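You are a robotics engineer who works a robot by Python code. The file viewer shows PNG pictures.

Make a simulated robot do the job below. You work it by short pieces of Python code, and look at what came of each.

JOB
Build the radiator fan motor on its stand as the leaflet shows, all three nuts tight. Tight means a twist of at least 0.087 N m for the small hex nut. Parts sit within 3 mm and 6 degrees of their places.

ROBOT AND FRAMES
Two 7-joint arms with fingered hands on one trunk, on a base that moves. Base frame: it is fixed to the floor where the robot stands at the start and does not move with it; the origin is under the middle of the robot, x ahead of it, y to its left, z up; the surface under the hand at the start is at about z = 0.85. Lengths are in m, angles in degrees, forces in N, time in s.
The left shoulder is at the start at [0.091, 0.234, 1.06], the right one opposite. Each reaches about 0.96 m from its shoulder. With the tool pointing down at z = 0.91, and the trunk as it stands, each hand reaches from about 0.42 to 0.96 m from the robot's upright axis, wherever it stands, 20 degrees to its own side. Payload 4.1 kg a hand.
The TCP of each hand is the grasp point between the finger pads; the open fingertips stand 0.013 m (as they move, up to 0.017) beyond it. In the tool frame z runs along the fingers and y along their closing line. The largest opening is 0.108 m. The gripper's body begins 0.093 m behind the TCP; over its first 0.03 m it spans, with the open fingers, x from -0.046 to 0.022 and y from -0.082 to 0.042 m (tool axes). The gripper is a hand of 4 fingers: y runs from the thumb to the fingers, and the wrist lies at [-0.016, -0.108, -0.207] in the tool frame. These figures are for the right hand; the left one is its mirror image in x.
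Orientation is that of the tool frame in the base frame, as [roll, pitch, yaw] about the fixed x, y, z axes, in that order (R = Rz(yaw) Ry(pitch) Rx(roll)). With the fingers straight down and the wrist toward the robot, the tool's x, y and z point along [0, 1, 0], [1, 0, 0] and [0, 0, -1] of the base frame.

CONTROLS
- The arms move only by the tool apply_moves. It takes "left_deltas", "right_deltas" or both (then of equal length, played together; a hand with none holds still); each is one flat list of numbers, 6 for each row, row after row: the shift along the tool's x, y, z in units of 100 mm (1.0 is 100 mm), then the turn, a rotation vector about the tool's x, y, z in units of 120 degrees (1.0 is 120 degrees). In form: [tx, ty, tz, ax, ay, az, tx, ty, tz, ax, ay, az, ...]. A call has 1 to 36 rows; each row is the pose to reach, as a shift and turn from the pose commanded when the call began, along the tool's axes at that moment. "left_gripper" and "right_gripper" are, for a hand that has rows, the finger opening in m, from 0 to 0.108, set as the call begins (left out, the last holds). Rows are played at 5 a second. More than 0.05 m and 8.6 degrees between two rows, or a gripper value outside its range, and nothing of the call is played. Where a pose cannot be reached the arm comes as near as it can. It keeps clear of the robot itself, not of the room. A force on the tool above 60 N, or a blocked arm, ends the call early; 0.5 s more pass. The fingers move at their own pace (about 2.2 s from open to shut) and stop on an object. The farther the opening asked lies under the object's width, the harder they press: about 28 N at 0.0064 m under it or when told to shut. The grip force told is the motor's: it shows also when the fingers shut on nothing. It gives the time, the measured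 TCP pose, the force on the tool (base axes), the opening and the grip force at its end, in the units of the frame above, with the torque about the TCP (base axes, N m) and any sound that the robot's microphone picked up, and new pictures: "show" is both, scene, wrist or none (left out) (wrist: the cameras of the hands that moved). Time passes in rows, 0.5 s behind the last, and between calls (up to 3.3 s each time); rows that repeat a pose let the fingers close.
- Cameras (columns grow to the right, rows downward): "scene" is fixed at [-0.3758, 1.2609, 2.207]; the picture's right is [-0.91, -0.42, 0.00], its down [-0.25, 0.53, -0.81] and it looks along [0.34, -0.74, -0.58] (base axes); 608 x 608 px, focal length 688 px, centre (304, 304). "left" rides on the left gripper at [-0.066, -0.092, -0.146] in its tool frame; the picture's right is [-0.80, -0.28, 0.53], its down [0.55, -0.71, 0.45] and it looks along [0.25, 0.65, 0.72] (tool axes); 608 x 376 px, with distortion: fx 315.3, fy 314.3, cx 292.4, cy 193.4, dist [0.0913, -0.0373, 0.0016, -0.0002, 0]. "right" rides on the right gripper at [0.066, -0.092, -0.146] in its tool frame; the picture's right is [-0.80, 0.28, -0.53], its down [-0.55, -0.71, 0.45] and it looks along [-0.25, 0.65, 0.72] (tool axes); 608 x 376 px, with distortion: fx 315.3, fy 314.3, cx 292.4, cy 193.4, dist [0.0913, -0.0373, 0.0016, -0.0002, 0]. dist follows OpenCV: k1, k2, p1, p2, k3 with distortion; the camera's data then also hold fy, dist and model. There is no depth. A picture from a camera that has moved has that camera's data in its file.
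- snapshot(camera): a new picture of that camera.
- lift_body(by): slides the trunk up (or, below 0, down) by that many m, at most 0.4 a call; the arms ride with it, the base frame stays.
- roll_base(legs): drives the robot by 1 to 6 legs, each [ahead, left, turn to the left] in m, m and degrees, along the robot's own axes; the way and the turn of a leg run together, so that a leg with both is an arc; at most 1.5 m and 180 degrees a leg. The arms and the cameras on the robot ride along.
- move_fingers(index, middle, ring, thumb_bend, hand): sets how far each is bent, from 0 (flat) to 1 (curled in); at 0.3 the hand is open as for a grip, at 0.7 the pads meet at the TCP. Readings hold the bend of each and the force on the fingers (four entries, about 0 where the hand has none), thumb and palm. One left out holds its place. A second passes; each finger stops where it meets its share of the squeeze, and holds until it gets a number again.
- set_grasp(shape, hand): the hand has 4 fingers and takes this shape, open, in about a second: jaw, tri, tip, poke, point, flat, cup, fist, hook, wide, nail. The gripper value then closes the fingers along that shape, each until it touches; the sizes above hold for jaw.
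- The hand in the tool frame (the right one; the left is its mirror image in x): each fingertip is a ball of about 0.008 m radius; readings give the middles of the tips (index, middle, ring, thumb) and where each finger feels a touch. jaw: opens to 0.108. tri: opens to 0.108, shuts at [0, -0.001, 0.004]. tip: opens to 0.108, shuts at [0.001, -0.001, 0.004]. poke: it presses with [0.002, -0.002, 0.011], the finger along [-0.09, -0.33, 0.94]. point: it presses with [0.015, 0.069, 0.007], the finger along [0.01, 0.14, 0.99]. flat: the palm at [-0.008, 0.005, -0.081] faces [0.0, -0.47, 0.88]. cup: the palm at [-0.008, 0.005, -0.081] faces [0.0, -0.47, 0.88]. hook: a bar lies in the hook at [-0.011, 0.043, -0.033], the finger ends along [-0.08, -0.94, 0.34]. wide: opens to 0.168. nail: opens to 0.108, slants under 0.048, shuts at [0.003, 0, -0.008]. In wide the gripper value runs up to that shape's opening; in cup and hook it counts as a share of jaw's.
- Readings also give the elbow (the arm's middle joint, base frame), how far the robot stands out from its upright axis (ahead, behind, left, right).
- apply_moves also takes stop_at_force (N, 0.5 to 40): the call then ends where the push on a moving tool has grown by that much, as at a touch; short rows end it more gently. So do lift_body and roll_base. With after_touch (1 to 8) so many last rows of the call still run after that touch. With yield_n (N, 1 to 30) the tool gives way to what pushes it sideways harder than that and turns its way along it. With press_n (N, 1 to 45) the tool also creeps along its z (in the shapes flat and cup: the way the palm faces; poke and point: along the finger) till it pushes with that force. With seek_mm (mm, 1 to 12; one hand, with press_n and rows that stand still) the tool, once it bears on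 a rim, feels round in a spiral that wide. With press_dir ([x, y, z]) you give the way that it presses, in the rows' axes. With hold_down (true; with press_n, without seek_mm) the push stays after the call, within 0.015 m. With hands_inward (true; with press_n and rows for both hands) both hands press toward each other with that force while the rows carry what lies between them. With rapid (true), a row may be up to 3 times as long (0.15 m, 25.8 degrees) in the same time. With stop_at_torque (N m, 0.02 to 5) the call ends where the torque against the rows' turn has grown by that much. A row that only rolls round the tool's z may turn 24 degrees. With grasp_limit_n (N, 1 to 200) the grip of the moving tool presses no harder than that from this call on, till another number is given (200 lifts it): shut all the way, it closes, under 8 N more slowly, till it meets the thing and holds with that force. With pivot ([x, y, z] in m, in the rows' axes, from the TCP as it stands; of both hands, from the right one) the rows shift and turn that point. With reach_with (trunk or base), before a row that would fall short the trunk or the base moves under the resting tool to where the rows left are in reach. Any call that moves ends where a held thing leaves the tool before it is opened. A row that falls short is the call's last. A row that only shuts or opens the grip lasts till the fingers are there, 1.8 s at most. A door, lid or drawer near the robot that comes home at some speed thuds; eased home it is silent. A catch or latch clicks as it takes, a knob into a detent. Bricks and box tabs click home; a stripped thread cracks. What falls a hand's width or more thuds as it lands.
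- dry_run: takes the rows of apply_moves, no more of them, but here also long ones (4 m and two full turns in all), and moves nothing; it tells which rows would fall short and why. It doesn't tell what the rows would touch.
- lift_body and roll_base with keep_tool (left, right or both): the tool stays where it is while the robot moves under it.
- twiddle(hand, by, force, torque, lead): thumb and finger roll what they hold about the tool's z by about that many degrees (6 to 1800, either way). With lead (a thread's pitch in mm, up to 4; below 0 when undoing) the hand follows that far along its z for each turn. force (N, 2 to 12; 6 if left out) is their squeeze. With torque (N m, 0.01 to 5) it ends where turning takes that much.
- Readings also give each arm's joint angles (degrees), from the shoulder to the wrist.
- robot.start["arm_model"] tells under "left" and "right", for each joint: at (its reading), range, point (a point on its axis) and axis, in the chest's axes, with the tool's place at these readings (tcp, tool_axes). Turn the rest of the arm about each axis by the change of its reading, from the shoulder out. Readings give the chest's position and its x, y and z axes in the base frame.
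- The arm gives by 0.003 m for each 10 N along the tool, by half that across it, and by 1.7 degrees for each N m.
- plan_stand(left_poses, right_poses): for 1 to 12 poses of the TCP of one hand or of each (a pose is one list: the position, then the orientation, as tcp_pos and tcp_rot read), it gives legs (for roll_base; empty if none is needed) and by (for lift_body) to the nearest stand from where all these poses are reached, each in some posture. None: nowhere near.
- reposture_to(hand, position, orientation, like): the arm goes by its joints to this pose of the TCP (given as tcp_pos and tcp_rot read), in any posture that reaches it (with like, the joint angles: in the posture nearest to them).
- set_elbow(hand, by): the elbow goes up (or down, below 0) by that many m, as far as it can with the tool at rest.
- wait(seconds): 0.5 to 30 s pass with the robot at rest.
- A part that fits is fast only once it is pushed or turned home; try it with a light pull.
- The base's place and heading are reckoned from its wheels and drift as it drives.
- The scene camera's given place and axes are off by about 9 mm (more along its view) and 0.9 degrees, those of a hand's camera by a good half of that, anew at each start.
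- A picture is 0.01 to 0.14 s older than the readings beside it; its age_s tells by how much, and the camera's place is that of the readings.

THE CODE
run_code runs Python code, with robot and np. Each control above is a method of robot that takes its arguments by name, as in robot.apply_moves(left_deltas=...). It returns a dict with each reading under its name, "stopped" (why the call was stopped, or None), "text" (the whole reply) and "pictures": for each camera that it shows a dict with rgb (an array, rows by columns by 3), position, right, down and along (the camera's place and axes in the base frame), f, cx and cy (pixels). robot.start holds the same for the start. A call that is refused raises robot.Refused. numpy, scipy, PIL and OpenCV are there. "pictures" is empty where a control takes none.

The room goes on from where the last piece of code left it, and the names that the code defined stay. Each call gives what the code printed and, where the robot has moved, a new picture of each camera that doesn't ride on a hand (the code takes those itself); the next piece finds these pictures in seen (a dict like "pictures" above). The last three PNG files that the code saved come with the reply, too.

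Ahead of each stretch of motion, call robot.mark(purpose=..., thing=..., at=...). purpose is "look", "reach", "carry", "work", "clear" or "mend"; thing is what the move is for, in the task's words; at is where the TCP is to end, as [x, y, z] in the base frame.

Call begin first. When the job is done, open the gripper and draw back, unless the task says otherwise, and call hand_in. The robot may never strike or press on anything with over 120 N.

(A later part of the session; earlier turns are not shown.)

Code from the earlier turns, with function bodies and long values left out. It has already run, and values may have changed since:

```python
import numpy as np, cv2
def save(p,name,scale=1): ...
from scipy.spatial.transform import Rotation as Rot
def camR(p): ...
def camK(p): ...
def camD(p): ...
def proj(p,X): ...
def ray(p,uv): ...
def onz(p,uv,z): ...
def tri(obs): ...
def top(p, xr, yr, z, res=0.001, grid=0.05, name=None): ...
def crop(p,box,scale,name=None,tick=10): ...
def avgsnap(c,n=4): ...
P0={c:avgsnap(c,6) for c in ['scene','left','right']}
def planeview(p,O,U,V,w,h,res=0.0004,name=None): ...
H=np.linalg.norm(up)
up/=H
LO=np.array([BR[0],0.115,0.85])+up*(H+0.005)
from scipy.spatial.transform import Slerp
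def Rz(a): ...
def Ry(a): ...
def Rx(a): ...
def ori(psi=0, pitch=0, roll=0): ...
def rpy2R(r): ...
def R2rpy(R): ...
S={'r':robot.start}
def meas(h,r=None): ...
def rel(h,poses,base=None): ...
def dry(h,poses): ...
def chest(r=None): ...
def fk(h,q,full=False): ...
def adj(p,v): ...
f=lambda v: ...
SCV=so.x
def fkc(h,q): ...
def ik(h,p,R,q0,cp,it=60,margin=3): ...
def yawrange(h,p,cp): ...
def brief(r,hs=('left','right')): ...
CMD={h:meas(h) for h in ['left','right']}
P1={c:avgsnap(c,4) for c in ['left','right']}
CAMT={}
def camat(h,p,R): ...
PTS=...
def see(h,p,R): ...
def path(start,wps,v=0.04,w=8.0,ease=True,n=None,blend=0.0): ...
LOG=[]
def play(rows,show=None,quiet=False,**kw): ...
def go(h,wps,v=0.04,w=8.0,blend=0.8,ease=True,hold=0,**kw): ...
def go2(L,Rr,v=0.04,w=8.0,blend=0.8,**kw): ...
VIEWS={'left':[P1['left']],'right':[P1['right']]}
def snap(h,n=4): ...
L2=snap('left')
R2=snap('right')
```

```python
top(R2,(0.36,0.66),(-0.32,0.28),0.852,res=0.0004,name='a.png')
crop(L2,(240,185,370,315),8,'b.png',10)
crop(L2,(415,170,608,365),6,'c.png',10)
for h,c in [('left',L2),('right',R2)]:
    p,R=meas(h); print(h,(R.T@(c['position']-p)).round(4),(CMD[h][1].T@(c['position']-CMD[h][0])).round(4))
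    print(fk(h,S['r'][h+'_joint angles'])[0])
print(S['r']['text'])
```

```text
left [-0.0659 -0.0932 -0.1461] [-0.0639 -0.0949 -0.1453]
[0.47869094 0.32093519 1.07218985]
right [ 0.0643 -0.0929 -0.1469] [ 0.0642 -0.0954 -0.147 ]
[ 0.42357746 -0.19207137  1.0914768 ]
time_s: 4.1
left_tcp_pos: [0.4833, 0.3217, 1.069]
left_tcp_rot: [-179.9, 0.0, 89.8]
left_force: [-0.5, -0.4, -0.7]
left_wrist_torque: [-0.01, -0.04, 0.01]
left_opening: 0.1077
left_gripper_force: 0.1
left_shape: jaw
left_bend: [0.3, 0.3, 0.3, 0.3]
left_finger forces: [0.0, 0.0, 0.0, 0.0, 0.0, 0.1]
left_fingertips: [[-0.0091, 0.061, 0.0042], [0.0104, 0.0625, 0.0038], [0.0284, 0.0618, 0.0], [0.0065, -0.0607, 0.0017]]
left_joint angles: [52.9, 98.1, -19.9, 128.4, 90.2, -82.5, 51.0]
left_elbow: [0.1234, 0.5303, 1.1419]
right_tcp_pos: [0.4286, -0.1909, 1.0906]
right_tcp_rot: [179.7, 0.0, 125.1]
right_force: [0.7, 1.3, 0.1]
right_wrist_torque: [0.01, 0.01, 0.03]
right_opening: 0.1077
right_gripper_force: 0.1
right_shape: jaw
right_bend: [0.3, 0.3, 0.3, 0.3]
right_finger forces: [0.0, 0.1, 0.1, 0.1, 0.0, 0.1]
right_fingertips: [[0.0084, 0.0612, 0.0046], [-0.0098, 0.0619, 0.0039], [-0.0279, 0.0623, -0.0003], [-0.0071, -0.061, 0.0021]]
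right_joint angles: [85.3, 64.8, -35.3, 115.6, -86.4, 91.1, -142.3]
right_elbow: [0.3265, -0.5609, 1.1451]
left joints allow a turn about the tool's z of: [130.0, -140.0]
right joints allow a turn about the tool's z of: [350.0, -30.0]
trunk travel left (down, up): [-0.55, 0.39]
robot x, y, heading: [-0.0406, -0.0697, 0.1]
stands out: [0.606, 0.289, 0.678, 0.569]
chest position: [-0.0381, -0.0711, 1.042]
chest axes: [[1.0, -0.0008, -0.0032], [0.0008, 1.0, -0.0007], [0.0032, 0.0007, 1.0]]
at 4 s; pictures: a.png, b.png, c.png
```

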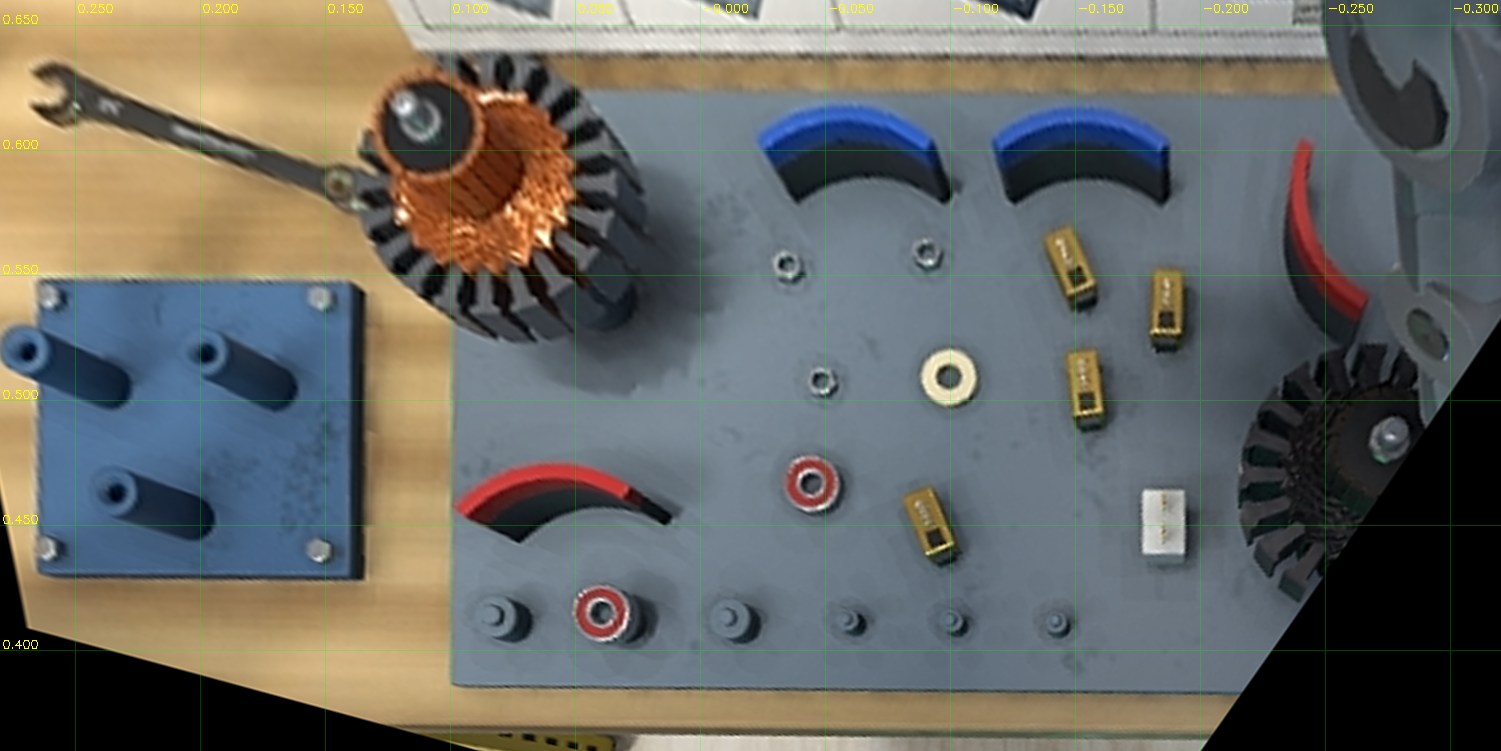

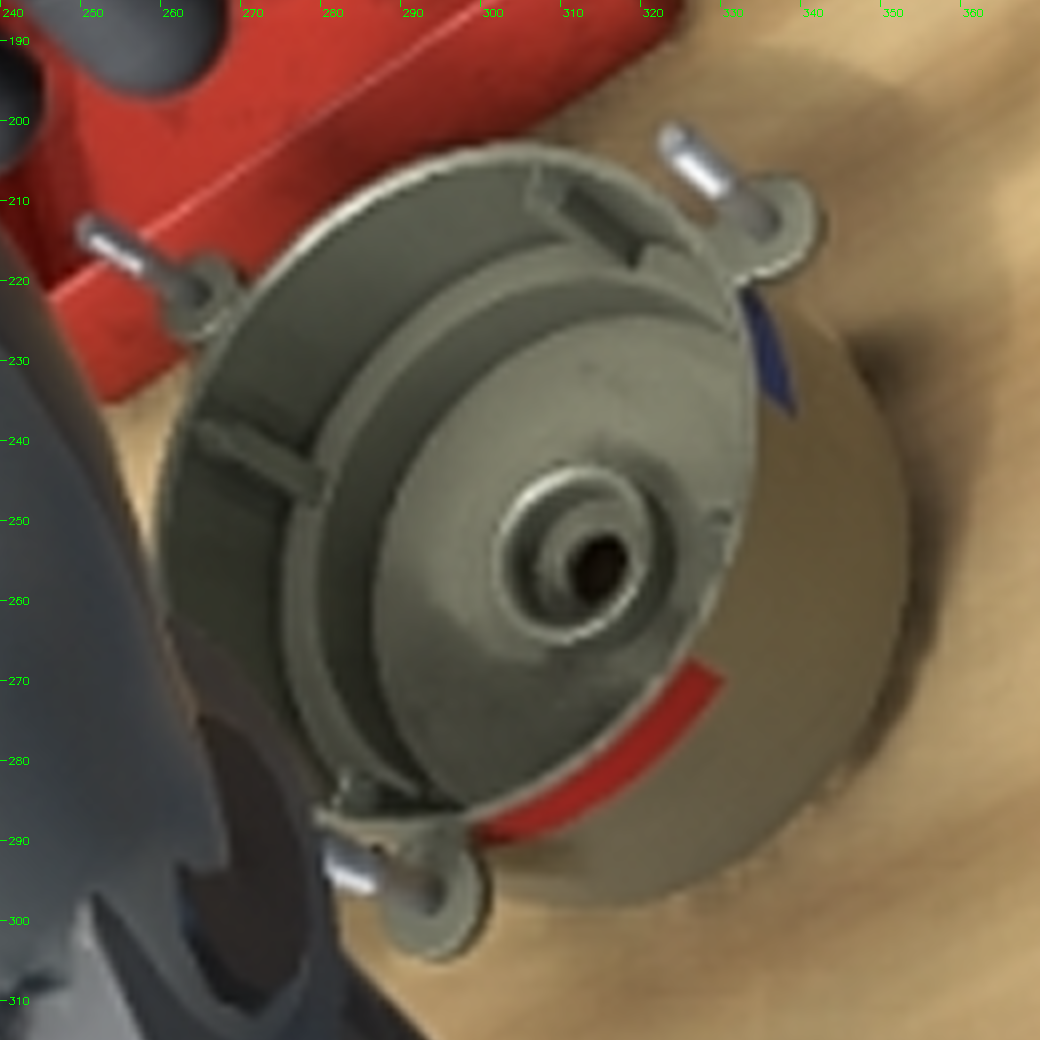

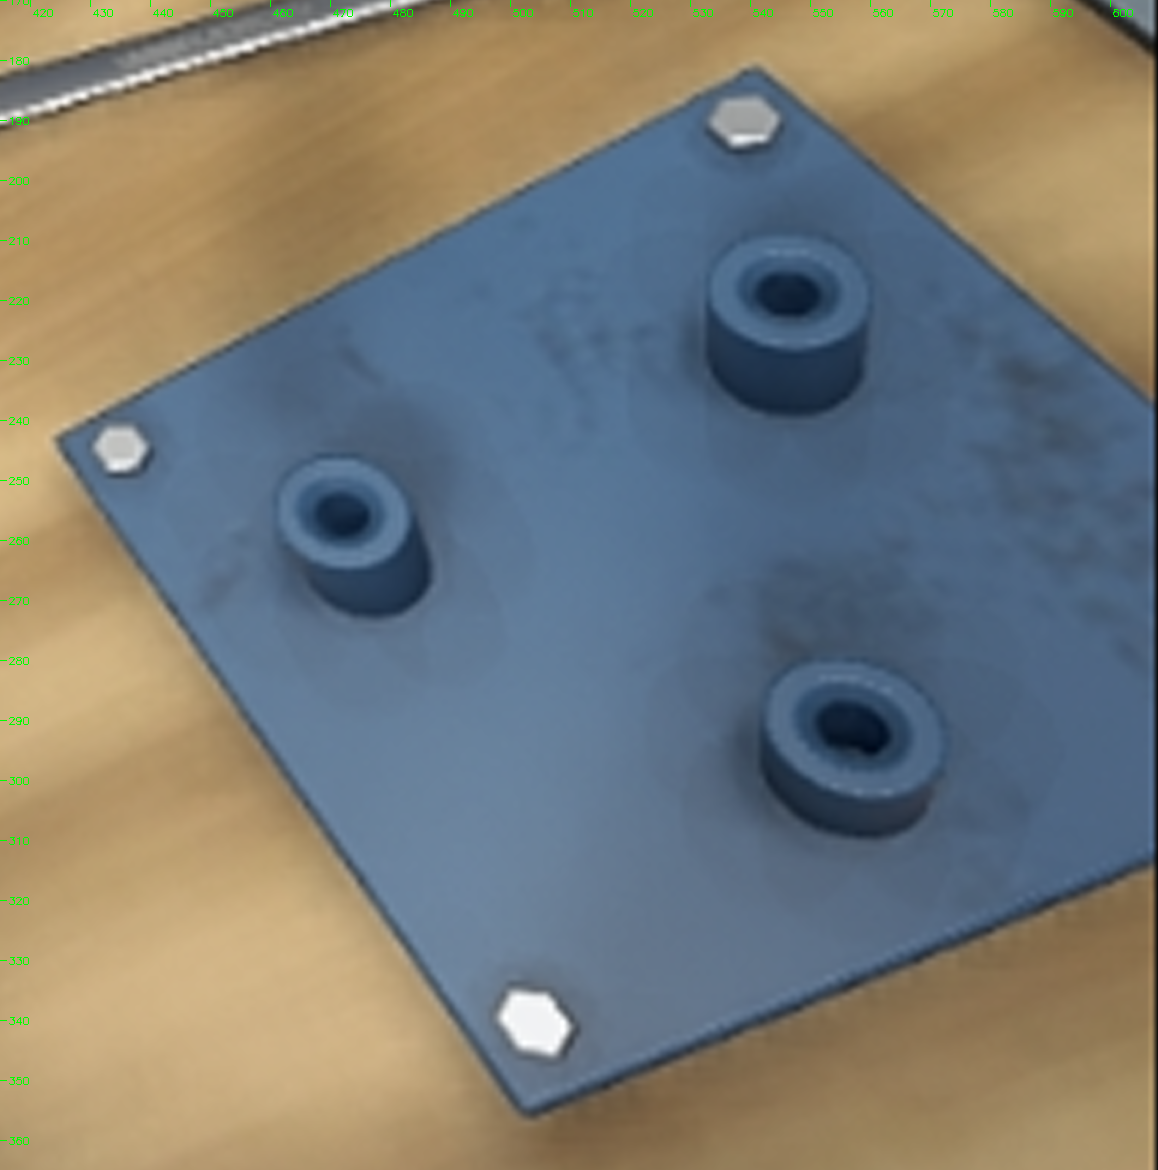

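```python
NOM={'left':(np.array([-0.066,-0.092,-0.146]),None),'right':(np.array([0.066,-0.092,-0.146]),None)}
P0['left']['reading']=robot.start; P0['right']['reading']=robot.start
# hand mask (jaw open)
def handmask(h):
    m=np.full((376,608),255,np.uint8)
    pl=np.array([(0,110),(150,80),(200,88),(215,110),(280,140),(298,175),(272,205),(268,260),(290,300),(325,325),(345,376),(255,376),(240,350),(190,350),(110,270),(20,376),(0,376)])
    pr=np.array([(608,140),(450,98),(390,100),(380,125),(330,140),(296,180),(325,215),(345,225),(330,270),(308,290),(305,330),(270,345),(255,376),(340,376),(350,360),(400,365),(475,290),(540,376),(608,376)])
    cv2.fillPoly(m,[pl if h=='left' else pr],0); m[:6]=0
    return m
def planemaps(p,O,U,V,w,h,res):
    us=np.arange(0,w,res); vs=np.arange(0,h,res); UU,VV=np.meshgrid(us,vs)
    X=np.array(O)+UU.ravel()[:,None]*np.array(U)+VV.ravel()[:,None]*np.array(V)
    uv=proj(p,X).reshape(len(vs),len(us),2).astype(np.float32)
    g=cv2.cvtColor(p['rgb'],cv2.COLOR_RGB2GRAY).astype(np.float32)
    im=cv2.remap(g,uv[...,0],uv[...,1],cv2.INTER_CUBIC)
    m=cv2.remap(cv2.erode(p['mask'],np.ones((5,5)),borderValue=0),uv[...,0],uv[...,1],cv2.INTER_NEAREST)
    return im,m,uv
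def bp(im,s1=1.5,s2=8): return cv2.GaussianBlur(im,(0,0),s1)-cv2.GaussianBlur(im,(0,0),s2)
def subpix(c,x,y):
    if 0<x<c.shape[1]-1 and 0<y<c.shape[0]-1:
        dx=(c[y,x-1]-c[y,x+1])/(2*(c[y,x-1]-2*c[y,x]+c[y,x+1])); dy=(c[y-1,x]-c[y+1,x])/(2*(c[y-1,x]-2*c[y,x]+c[y+1,x])); return x+dx,y+dy
    return None
def matchplane(pa,pb,plane,res=0.0006,hw=16,sr=16,thr=0.8,nmax=60):
    O,U,V,w,h=plane
    A,ma,_=planemaps(pa,O,U,V,w,h,res); B,mb,_=planemaps(pb,O,U,V,w,h,res)
    A=bp(A);B=bp(B)
    m=cv2.erode(ma,np.ones((2*hw+9,)*2),borderValue=0)&cv2.erode(mb,np.ones((2*hw+15,)*2),borderValue=0)
    m[:hw+sr+1]=0;m[-hw-sr-1:]=0;m[:,:hw+sr+1]=0;m[:,-hw-sr-1:]=0
    cs=cv2.goodFeaturesToTrack(A,nmax,0.03,20,mask=m,blockSize=15)
    out=[]
    if cs is None: return out
    for x,y in cs.reshape(-1,2).astype(int):
        c=cv2.matchTemplate(B[y-hw-sr:y+hw+sr+1,x-hw-sr:x+hw+sr+1],A[y-hw:y+hw+1,x-hw:x+hw+1],cv2.TM_CCOEFF_NORMED)
        _,mx,_,loc=cv2.minMaxLoc(c); s=subpix(c,*loc)
        if mx<thr or s is None: continue
        Xa=np.array(O)+x*res*np.array(U)+y*res*np.array(V); Xb=np.array(O)+(x+s[0]-sr)*res*np.array(U)+(y+s[1]-sr)*res*np.array(V)
        out.append((Xa,proj(pa,Xa)[0],proj(pb,Xb)[0]))
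    return out
PLEAF=(LO+np.array([0,0.005,0]),np.array([0,-1,0.]),-up,0.44,H+0.005)
ALLV=[]
for h,p in [('left',P0['left']),('left',P1['left']),('left',L2),('right',P0['right']),('right',P1['right']),('right',R2)]:
    p['hand']=h; p['mask']=handmask(h); ALLV.append(p)
for i in range(6):
    for j in range(i+1,6):
        mm=matchplane(ALLV[i],ALLV[j],PLEAF)
        if mm: print(i,j,len(mm),np.mean([proj(ALLV[j],X)[0]-b for X,a,b in mm],0).round(2),np.std([proj(ALLV[j],X)[0]-b for X,a,b in mm],0).round(2))
crop(R2,(10,0,170,100),8,'a.png',10)
crop(R2,(150,270,230,340),12,'b.png',10)
crop(L2,(250,130,310,200),12,'c.png',10)
```

```text
0 1 25 [2.32 0.05] [0.25 0.37]
0 2 8 [-1.05  2.72] [0.05 0.23]
0 5 24 [-1.73  2.77] [0.35 0.33]
1 2 11 [-3.65  2.26] [0.23 0.3 ]
1 3 9 [4.88 1.29] [0.39 0.43]
1 5 56 [-1.46  1.55] [0.18 0.53]
2 5 11 [-0.65  2.89] [0.16 0.23]
3 4 52 [0.38 0.82] [0.3  0.13]
3 5 10 [-3.27  0.89] [0.03 0.12]
4 5 1 [-2.82  0.76] [0. 0.]
at 4 s; pictures: a.png, b.png, c.png
```

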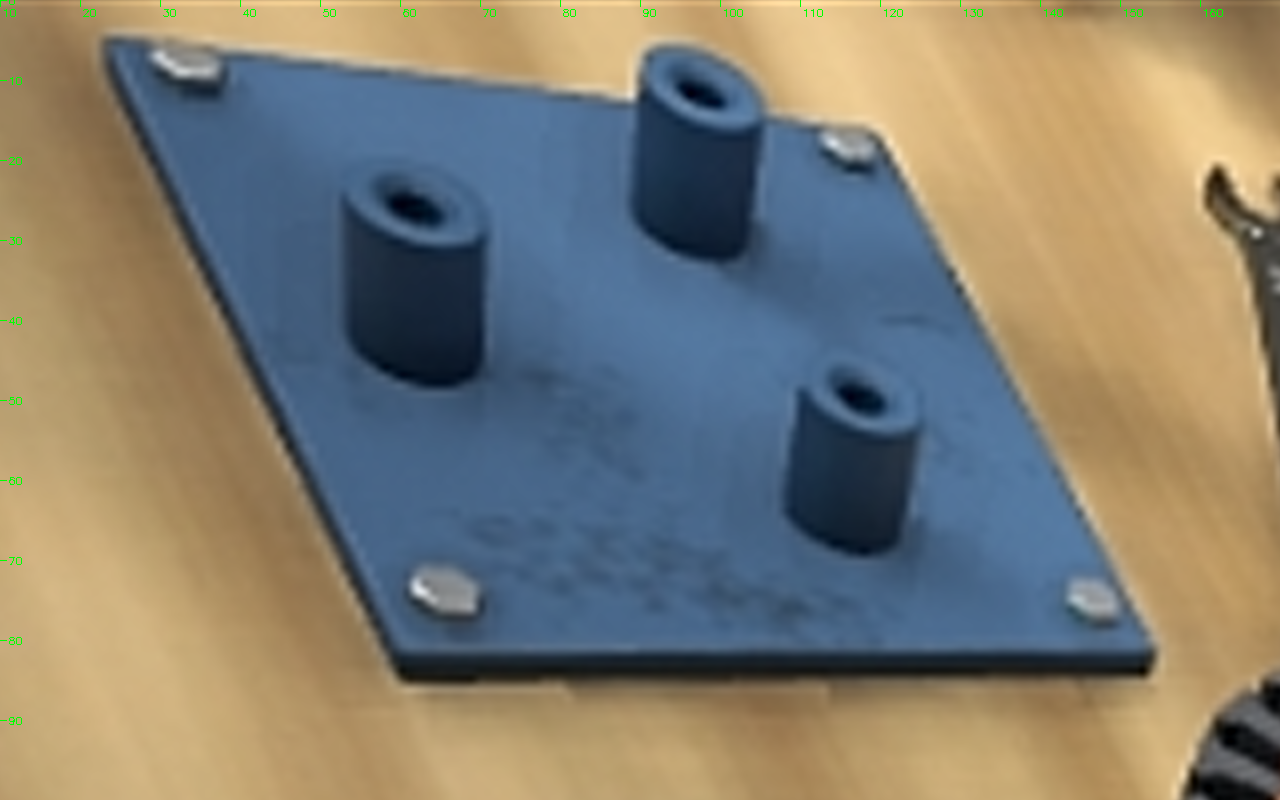

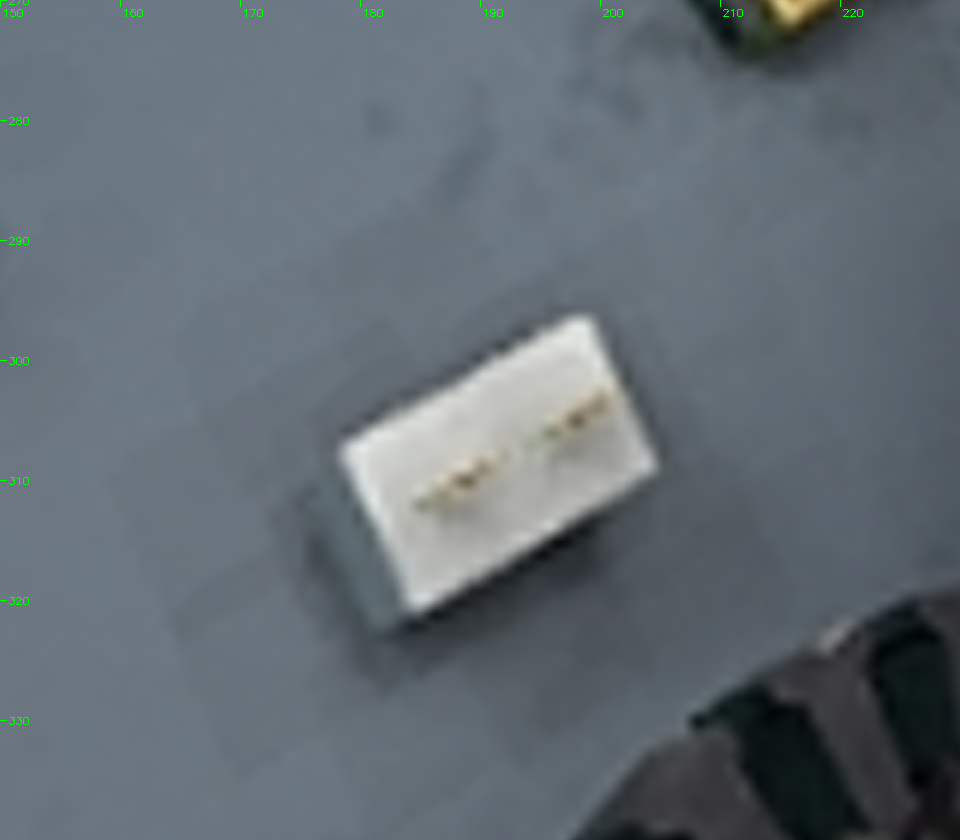

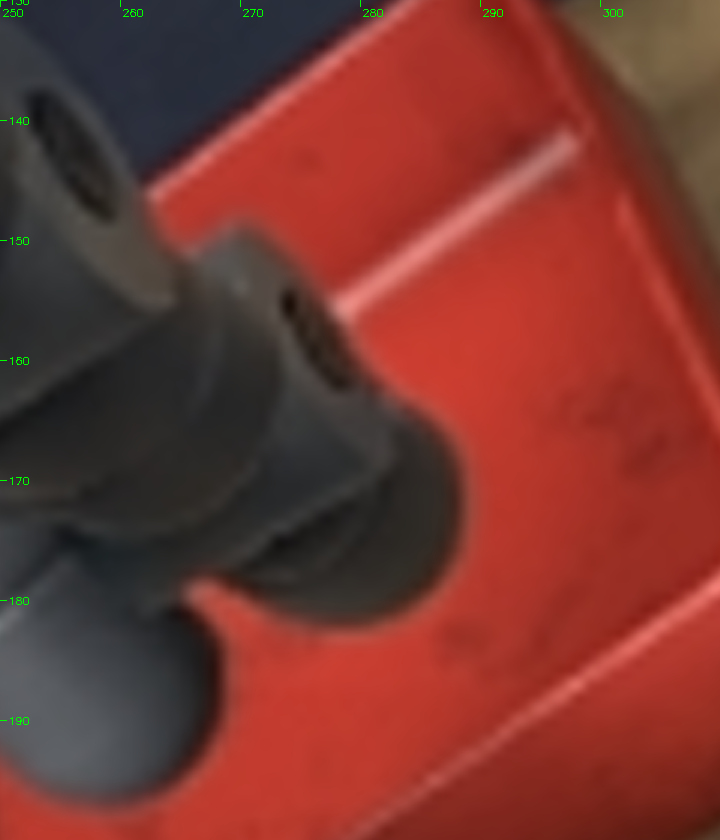

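```python
from scipy.sparse import lil_matrix
def toolpose_cam(p):
    h=p['hand']; R=camR(p)@MOUNT[h][1].T; U_,_,Vt=np.linalg.svd(R); R=U_@Vt
    return p['position']-R@MOUNT[h][0],R
for p in ALLV:
    if 'reading' not in p: p['reading']=None
r1=None
MOUNT={}
# readings at P1
P1['left']['reading']={'left_tcp_pos':[0.5742,0.2069,1.1386],'left_tcp_rot':[-179.9,0,89.9]}
P1['right']['reading']={'right_tcp_pos':[0.5364,-0.3222,1.0571],'right_tcp_rot':[-179.8,0.1,89.9]}
for h in ['left','right']:
    Rs=[meas(h,p['reading'])[1].T@camR(p) for p in ALLV if p['hand']==h]
    MOUNT[h]=(NOM[h][0],Rot.from_matrix(np.array(Rs)).mean().as_matrix())
    print(h,[Rot.from_matrix(R@MOUNT[h][1].T).as_rotvec(degrees=True).round(2) for R in Rs])
def prior(p):
    a=meas(p['hand'],p['reading']); b=toolpose_cam(p)
    return (a[0]+b[0])/2,Rot.from_matrix(np.array([a[1],b[1]])).mean().as_matrix()
EXT={'left':np.zeros(6),'right':np.zeros(6)}
def rv(v): return cv2.Rodrigues(np.array(v,float))[0]
def mkcam(p,T,E=None):
    h=p['hand']; E=EXT[h] if E is None else E
    q=dict(p); q['position']=T[0]+T[1]@(MOUNT[h][0]+E[3:]); M=T[1]@rv(E[:3])@MOUNT[h][1]
    q['right'],q['down'],q['along']=M.T; q['T']=T
    return q
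def cam(p): return mkcam(p,p.get('Tfit') or prior(p))
TRACKS=[]   # dict(X0, obs=[(view,uv)], sig, plane)
for i in range(6):
    for j in range(i+1,6):
        for X,a,b in matchplane(ALLV[i],ALLV[j],PLEAF,nmax=20): TRACKS.append(dict(X=X,obs=[(ALLV[i],a),(ALLV[j],b)],sig=0.4,name=None))
LM={}
def addlm(name,p,uv,sig=0.4):
    if name not in LM: LM[name]=dict(X=None,obs=[],sig=sig,name=name); TRACKS.append(LM[name])
    t=LM[name]; t['obs']=[o for o in t['obs'] if o[0] is not p]+[(p,np.array(uv,float))]
    if t['X'] is None and len(t['obs'])>1: t['X']=tri([(cam(a),b) for a,b in t['obs']])[0]
for n,a,b in [('postBR',(546.4,218.5),(117.0,49.2)),('postBL',(472.4,255.0),(97.6,11.0)),('postF',(557.2,291.2),(61.8,25.2)),
   ('cBR',(541.0,180.5),(154.6,81.2)),('cBL',(424.0,243.0),(120.2,16.4)),('cFL',(502.8,356.0),(22.6,4.6)),
   ('bBR',(539.0,189.5),(146.7,74.6)),('bBL',(435.0,244.5),(115.8,17.7)),('bFL',(504.0,340.2),(33.2,7.2))]:
    addlm(n,L2,a); addlm(n,R2,b)
addlm('matFL',L2,(522.5,116.3)); addlm('matFL',P1['left'],(484.7,254.3)); addlm('matFL',P0['left'],(578.7,253.5))
TIPOBS={'left':[((-0.0091,0.061,0.0042),(278.3,172.0)),((0.0104,0.0625,0.0038),(257.8,186.3))],'right':[]}
def BA(views,verbose=True,sp=0.0006,sr=0.0015):
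    idx={id(p):i for i,p in enumerate(views)}
    tr=[t for t in TRACKS if t['X'] is not None and sum(id(o[0]) in idx for o in t['obs'])>1]
    pri=[prior(p) for p in views]; nv=len(views)
    byv=[[] for _ in views]
    for k,t in enumerate(tr):
        for p,uv in t['obs']:
            if id(p) in idx: byv[idx[id(p)]].append((k,uv,t['sig']))
    ks=[np.array([b[0] for b in B],int) for B in byv]; uvs=[np.array([b[1] for b in B]).reshape(-1,2) for B in byv]; sg=[np.array([b[2] for b in B]).reshape(-1,1) for B in byv]
    def unpack(x):
        return {'left':x[:6],'right':x[6:12]},x[12:12+6*nv].reshape(nv,6),x[12+6*nv:].reshape(-1,3)
    def res(x):
        E,D,X=unpack(x); out=[]
        for i,p in enumerate(views):
            T=(pri[i][0]+D[i,3:],rv(D[i,:3])@pri[i][1]); k=3 if p.get('old') else 1
            out.append(np.r_[D[i,:3]/sr/k,D[i,3:]/sp/k])
            if len(ks[i]): out.append(((proj(mkcam(p,T,E[p['hand']]),X[ks[i]])-uvs[i])/sg[i]).ravel())
        for h in E:
            out.append(np.r_[E[h][:3]/0.007,E[h][3:]/0.004])
            c=mkcam(P1[h],(np.zeros(3),np.eye(3)),E[h])
            for Xt,uv in TIPOBS[h]: out.append((proj(c,Xt)[0]-uv)/1.0)
        return np.concatenate(out)
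    x0=np.r_[EXT['left'],EXT['right'],np.zeros(6*nv),np.concatenate([t['X'] for t in tr])]
    m=len(res(x0)); sp_=lil_matrix((m,len(x0)),dtype=int); row=0
    for i,p in enumerate(views):
        sp_[row:row+6,12+6*i:18+6*i]=1; row+=6; e=0 if p['hand']=='left' else 6
        for k in ks[i]:
            sp_[row:row+2,e:e+6]=1; sp_[row:row+2,12+6*i:18+6*i]=1; sp_[row:row+2,12+6*nv+3*k:15+6*nv+3*k]=1; row+=2
    sp_[row:,:12]=1
    from scipy.optimize._numdiff import approx_derivative,group_columns
    import scipy.sparse as ss, scipy.sparse.linalg as sl
    sp_=sp_.tocsc(); grp=group_columns(sp_); x=x0
    for it in range(8):
        f0=res(x); J=approx_derivative(res,x,method='2-point',abs_step=1e-7,f0=f0,sparsity=(sp_,grp))
        w=1/np.sqrt(1+(f0/3)**2); Jw=ss.diags(w)@J; Hh=(Jw.T@Jw+ss.eye(len(x))*1e2).tocsc()
        x=x-sl.spsolve(Hh,Jw.T@(w*f0))
    E,D,X=unpack(x)
    cov=np.array([sl.spsolve(Hh,np.eye(1,len(x),k)[0])[k] for k in range(12)])**.5
    for h in E: EXT[h]=E[h].copy()
    for i,p in enumerate(views): p['Tfit']=(pri[i][0]+D[i,3:],rv(D[i,:3])@pri[i][1])
    for k,t in enumerate(tr): t['X']=X[k]
    if verbose:
        print('rms',np.sqrt(np.mean(res(x)**2)))
        for j,h in enumerate(E): print(h,'rot',np.degrees(E[h][:3]).round(2),'pos',(E[h][3:]*1000).round(1),'+-',np.degrees(cov[6*j:6*j+3]).round(2),(cov[6*j+3:6*j+6]*1000).round(1))
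        for i,p in enumerate(views): print(i,p['hand'],len(ks[i]),np.degrees(D[i,:3]).round(2),(D[i,3:]*1000).round(1),'read',((meas(p['hand'],p['reading'])[0]-p['Tfit'][0])*1000).round(1),'cam',((toolpose_cam(p)[0]-p['Tfit'][0])*1000).round(1))
P0['left']['old']=True;P0['right']['old']=True
BA(ALLV)
for n,t in LM.items(): print(n,t['X'].round(4),[np.round(proj(cam(p),t['X'])[0]-uv,1) for p,uv in t['obs']])
crop(R2,(290,150,370,225),12,'a.png',10)
```

```text
left [array([-0.01, -0.06, -0.05]), array([-0.04,  0.05,  0.13]), array([ 0.05,  0.02, -0.08])]
right [array([ 0.  ,  0.01, -0.02]), array([-0.06,  0.11, -0.05]), array([ 0.06, -0.12,  0.07])]
rms 0.16624253195557856
left rot [ 0.26  0.02 -0.2 ] pos [ 1.7 -2.4  2.5] +- [0.27 0.27 0.23] [1.6 2.1 1.8]
right rot [ 0.25  0.28 -0.4 ] pos [ 2.1 -1.2 -0. ] +- [0.24 0.22 0.19] [2.2 1.9 2.4]
0 left 49 [ 0.02  0.01 -0.01] [ 0.2 -0.   0.2] read [-0.2 -0.7 -0.5] cam [-0.2  0.7  0. ]
1 left 61 [ 0.    0.03 -0.03] [-0.5 -0.1 -0.1] read [ 0.1 -0.2  0.9] cam [ 0.8  0.5 -0.7]
2 left 40 [-0.   -0.03  0.04] [0.5 0.2 0.1] read [ 0.3 -0.3 -0.1] cam [-1.2 -0.1 -0. ]
3 right 39 [ 0.02  0.   -0.07] [-0.1 -0.3  0.1] read [ 0.   1.2 -0.9] cam [ 0.1 -0.5  0.6]
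4 right 21 [ 0.   -0.01 -0.  ] [0.1 0.  0.1] read [-0.3  0.7  0.1] cam [ 0.1 -0.8 -0.3]
5 right 71 [-0.01  0.02  0.02] [-0.1 -0.  -0.1] read [-0.   1.2 -0.4] cam [ 0.3 -1.1  0.6]
postBR [0.4926 0.1672 0.8863] [array([0.1, 0.2]), array([ 0.3, -0.1])]
postBL [0.4929 0.232  0.8868] [array([-0., -0.]), array([-0.,  0.])]
postF [0.4417 0.2001 0.8864] [array([-0.1, -0.2]), array([-0.3,  0.1])]
cBR [0.5352 0.1379 0.8589] [array([0., 0.]), array([ 0., -0.])]
cBL [0.5359 0.2609 0.8583] [array([-0.1, -0.2]), array([-0.3,  0.1])]
cFL [0.42   0.2613 0.858 ] [array([-0. , -0.1]), array([-0.1,  0. ])]
bBR [0.5267 0.1464 0.8629] [array([0. , 0.1]), array([ 0.1, -0. ])]
bBL [0.5268 0.2527 0.8624] [array([0.1, 0.1]), array([ 0.2, -0.1])]
bFL [0.4289 0.2531 0.8629] [array([0. , 0.1]), array([ 0.1, -0. ])]
matFL [0.6117 0.098  0.8523] [array([0.4, 0.2]), array([-0.5, -0.2]), array([0.1, 0. ])]
at 4 s; pictures: a.png
```

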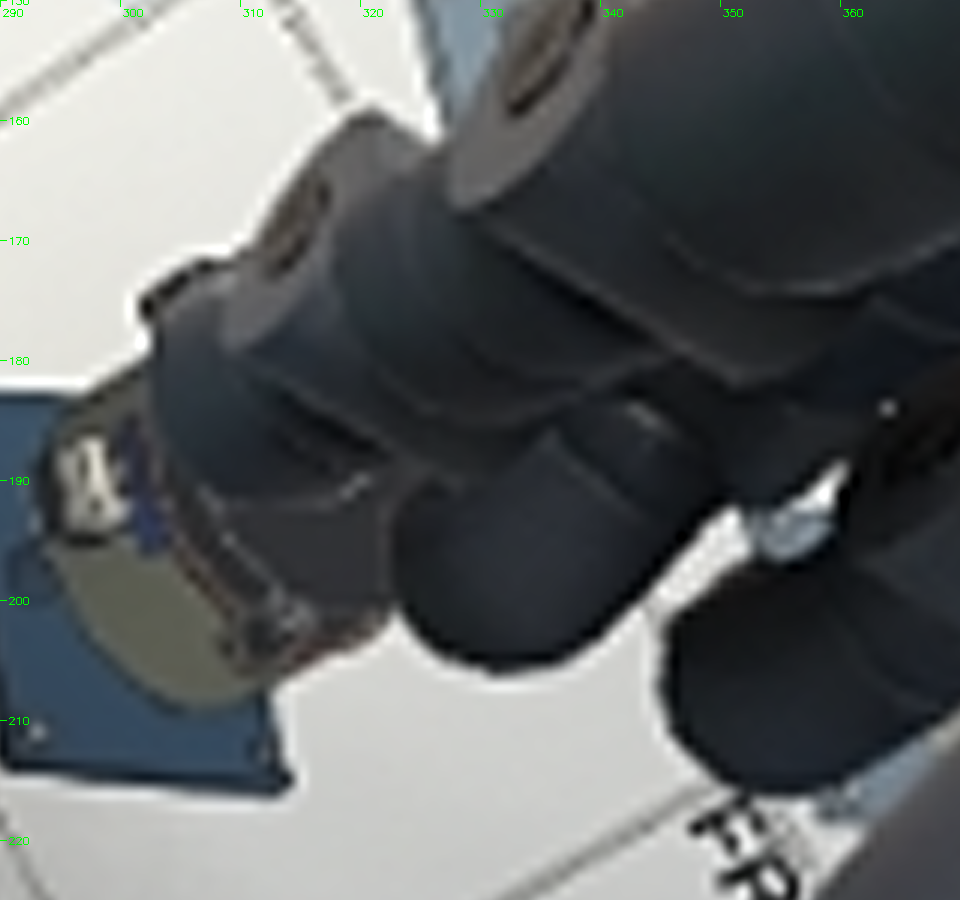

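```python
TIPOBS['right']=[((0.0084,0.0612,0.0046),(312.7,181.5)),((-0.0098,0.0619,0.0039),(333.2,195.8))]
BA(ALLV)
S2=avgsnap('scene',10)
crop(S2,(55,390,215,520),8,'a.png',10)
c=cam(L2)
rim=[(304,202.7),(290,206),(277.5,215.5),(266.5,230),(260,248),(333.5,228),(334.5,240),(331,258),(324,269),(312,281),(299,287)]
def circ2(Pp):
    A=np.c_[2*Pp[:,:2],np.ones(len(Pp))]; s=np.linalg.lstsq(A,(Pp[:,:2]**2).sum(1),rcond=None)[0]; r=np.sqrt(s[2]+s[0]**2+s[1]**2)
    return s[:2],r,np.std(np.linalg.norm(Pp[:,:2]-s[:2],axis=1))
for z in [0.895,0.9,0.905,0.91,0.915]:
    print(z,circ2(onz(c,rim,z)),onz(c,[(335.5,212.5),(264.5,222),(293.5,296)],z).round(4).tolist())
for z in [0.855,0.86,0.865]: print(z,circ2(onz(c,[(353.5,255),(349,275),(335,291),(315,298.5),(351,240)],z)))
```

```text
rms 0.1717315832317037
left rot [ 0.25  0.08 -0.19] pos [ 1.7 -2.1  3. ] +- [0.26 0.25 0.22] [1.6 2.1 1.7]
right rot [ 0.21  0.26 -0.36] pos [ 2.9 -1.1  0.8] +- [0.21 0.19 0.18] [1.3 1.6 1.4]
0 left 49 [ 0.02  0.01 -0.01] [ 0.2 -0.   0.2] read [-0.2 -0.7 -0.5] cam [-0.2  0.7  0. ]
1 left 61 [ 0.    0.04 -0.03] [-0.5 -0.1 -0.1] read [ 0.2 -0.2  0.9] cam [ 0.9  0.5 -0.6]
2 left 40 [-0.   -0.03  0.05] [0.5 0.2 0.1] read [ 0.2 -0.3 -0.1] cam [-1.2 -0.1 -0. ]
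3 right 39 [ 0.03  0.   -0.07] [-0.1 -0.4  0.2] read [ 0.1  1.2 -0.9] cam [ 0.2 -0.4  0.5]
4 right 21 [ 0.   -0.01  0.  ] [0.1 0.  0.1] read [-0.3  0.7  0.1] cam [ 0.1 -0.8 -0.3]
5 right 71 [-0.01  0.01  0.01] [-0.  -0.1 -0. ] read [-0.1  1.3 -0.4] cam [ 0.2 -1.1  0.5]
0.895 (array([0.60057783, 0.39039977]), np.float64(0.05545160351873451), np.float64(0.0006337990278789256)) [[0.6066, 0.3264, 0.895], [0.6577, 0.4235, 0.895], [0.5407, 0.4142, 0.895]]
0.9 (array([0.5972442 , 0.38831236]), np.float64(0.054577702050264465), np.float64(0.000623810535824006)) [[0.6032, 0.3253, 0.9], [0.6534, 0.4209, 0.9], [0.5383, 0.4118, 0.9]]
0.905 (array([0.59391058, 0.38622494]), np.float64(0.0537038005817957), np.float64(0.0006138220437691118)) [[0.5997, 0.3242, 0.905], [0.6492, 0.4182, 0.905], [0.536, 0.4093, 0.905]]
0.91 (array([0.59057695, 0.38413753]), np.float64(0.05282989911331829), np.float64(0.0006038335517141924)) [[0.5963, 0.3231, 0.91], [0.645, 0.4156, 0.91], [0.5336, 0.4068, 0.91]]
0.915 (array([0.58724332, 0.38205011]), np.float64(0.051955997644853986), np.float64(0.0005938450596592892)) [[0.5929, 0.3221, 0.915], [0.6407, 0.413, 0.915], [0.5312, 0.4044, 0.915]]
0.855 (array([0.58975351, 0.38468104]), np.float64(0.051785065006434955), np.float64(0.00023104269752799718))
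0.86 (array([0.58694461, 0.38290737]), np.float64(0.05106032118825177), np.float64(0.00022780920218051125))
0.865 (array([0.58413571, 0.3811337 ]), np.float64(0.05033557737008168), np.float64(0.00022457570683300816))
at 4 s; pictures: a.png
```

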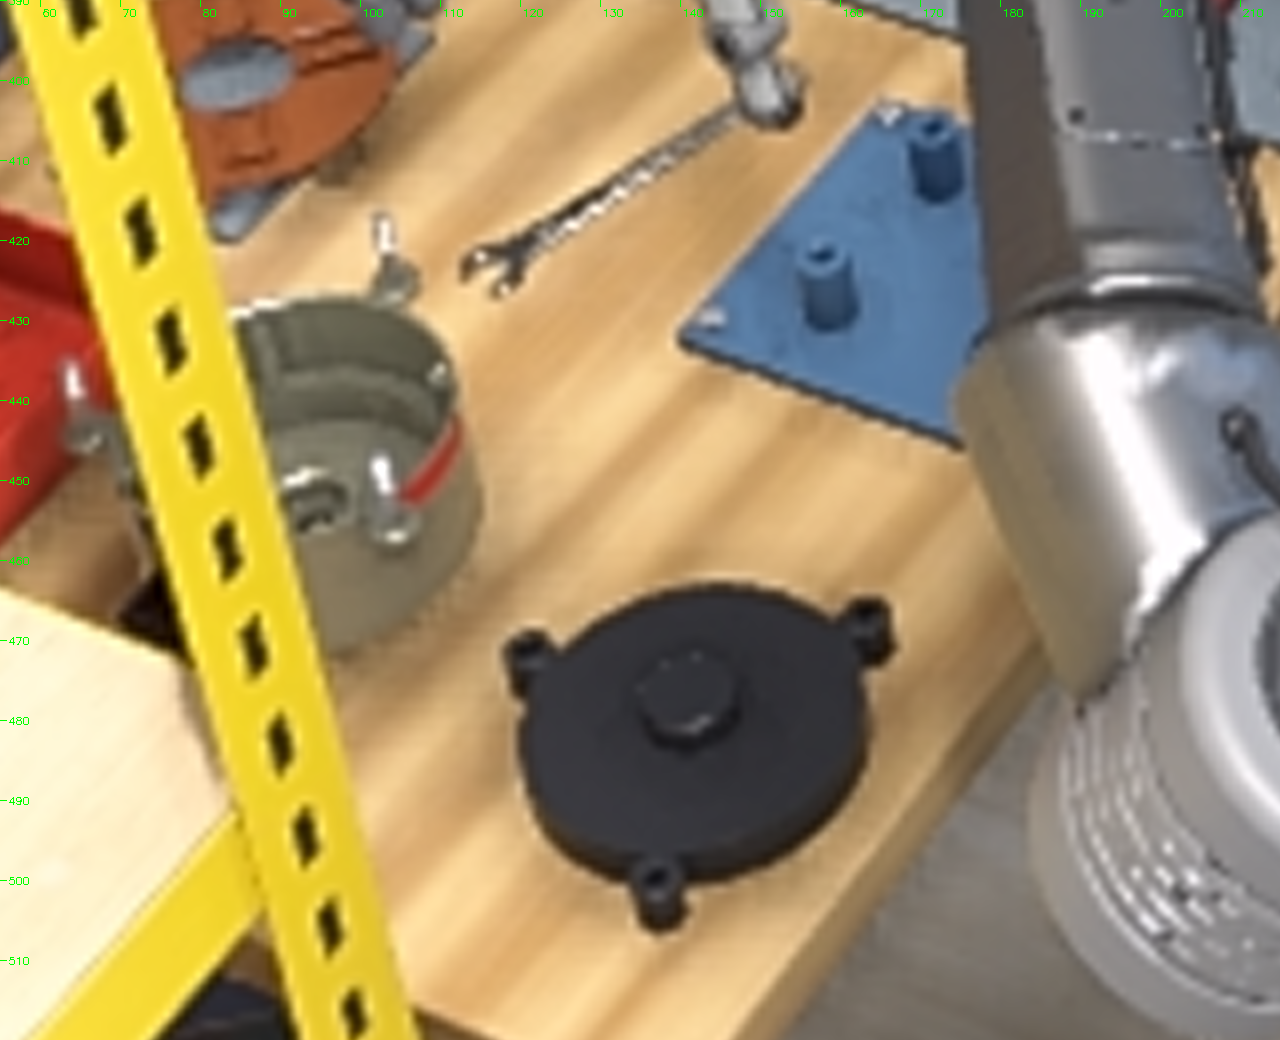

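```python
print(dry('left',[((0.585,0.372,0.98),ori(-3)),((0.585,0.372,0.895),ori(-3)),((0.585,0.372,0.98),ori(-3)),((0.53,0.29,0.98),ori(40)),((0.487,0.2,0.96),ori(82)),((0.487,0.2,0.92),ori(82))]))
def shape(h,s):
    r=robot.set_grasp(shape=s,hand=h); S['r']=r; print(h,s,r[h+'_opening'],r[h+'_fingertips'],r[h+'_bend']); return r
def snap(h,n=4):
    p=avgsnap(h,n); p['reading']=S['r']; p['cmd']=CMD[h]; p['hand']=h; p['mask']=handmask(h); VIEWS[h].append(p); return p
robot.mark(purpose='reach',thing='motor housing',at=[0.555,0.365,0.995])
shape('left','wide')
r=go('left',[((0.555,0.365,0.995),ori(-3))],left_gripper=0.128)
print(r['left_fingertips'])
L3=snap('left'); save(L3,'l.png',2)
```

```text
every row is in reach
left fingertips at the last pose, as now bent (base frame): [[0.503, 0.258, 0.917], [0.484, 0.262, 0.917], [0.467, 0.264, 0.92], [0.47, 0.139, 0.918]]
left wide 0.1556 [[-0.0092, 0.0893, -0.0169], [0.0099, 0.0898, -0.0173], [0.0286, 0.0899, -0.021], [0.0102, -0.0893, -0.0155]] [0.14, 0.15, 0.12, 0.0]
t=6.3 stopped=None
 left p=[0.5514, 0.3636, 0.9953] rpy=[-179.9, 0.0, 87.1] psi=-2.9 F=[-0.4, 0.0, 0.2] T=[-0.01, 0.01, -0.02] open=0.1345 gf=7.4 elbow=[0.1451, 0.5327, 1.098] q=[45.6, 91.8, -25.2, 119.2, 80.6, -74.0, 40.8]
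  left joints allow a turn about the tool's z of: [190.0, -160.0]
  meas-cmd left [-3.6 -1.4  0.3] [0.01 0.1  0.1 ]
[[-0.009, 0.0696, -0.0013], [0.0099, 0.0712, -0.0023], [0.0277, 0.0723, -0.0062], [0.0096, -0.0742, -0.0034]]
at 6 s; pictures: scene, l.png
```

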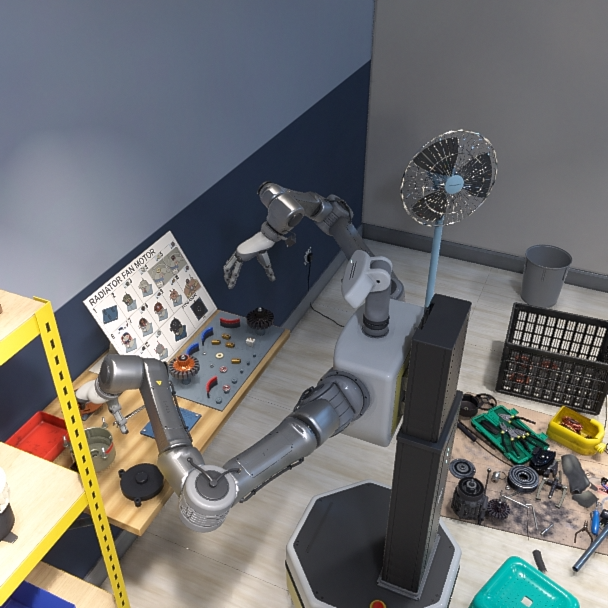

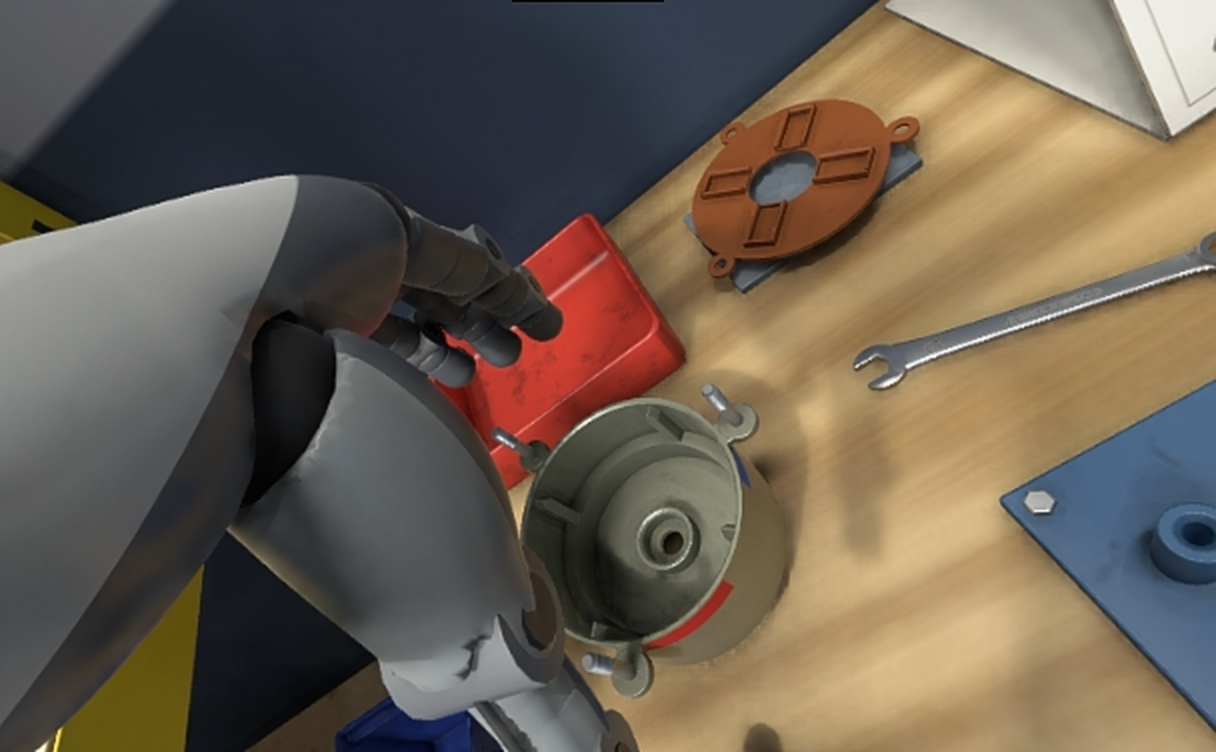

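```python
crop(L3,(235,180,405,355),6,'a.png',10)
crop(L3,(490,215,608,305),8,'b.png',10)
print({n:proj(cam(L3),t['X'])[0].round(1) for n,t in LM.items()})
print(toolpose_cam(L3)[0],S['r']['left_tcp_pos'])
```

```text
{'postBR': array([717.4, 202.6]), 'postBL': array([599.2, 265.6]), 'postF': array([757.5, 317.8]), 'cBR': array([675.5, 149.3]), 'cBL': array([498. , 248.3]), 'cFL': array([664.2, 426.7]), 'bBR': array([677.9, 161.9]), 'bBL': array([518.3, 250.6]), 'bFL': array([666.3, 401.9]), 'matFL': array([621.5,  66.5])}
[0.54821395 0.36469438 0.99403312] [0.5514, 0.3636, 0.9953]
at 6 s; pictures: a.png, b.png
```

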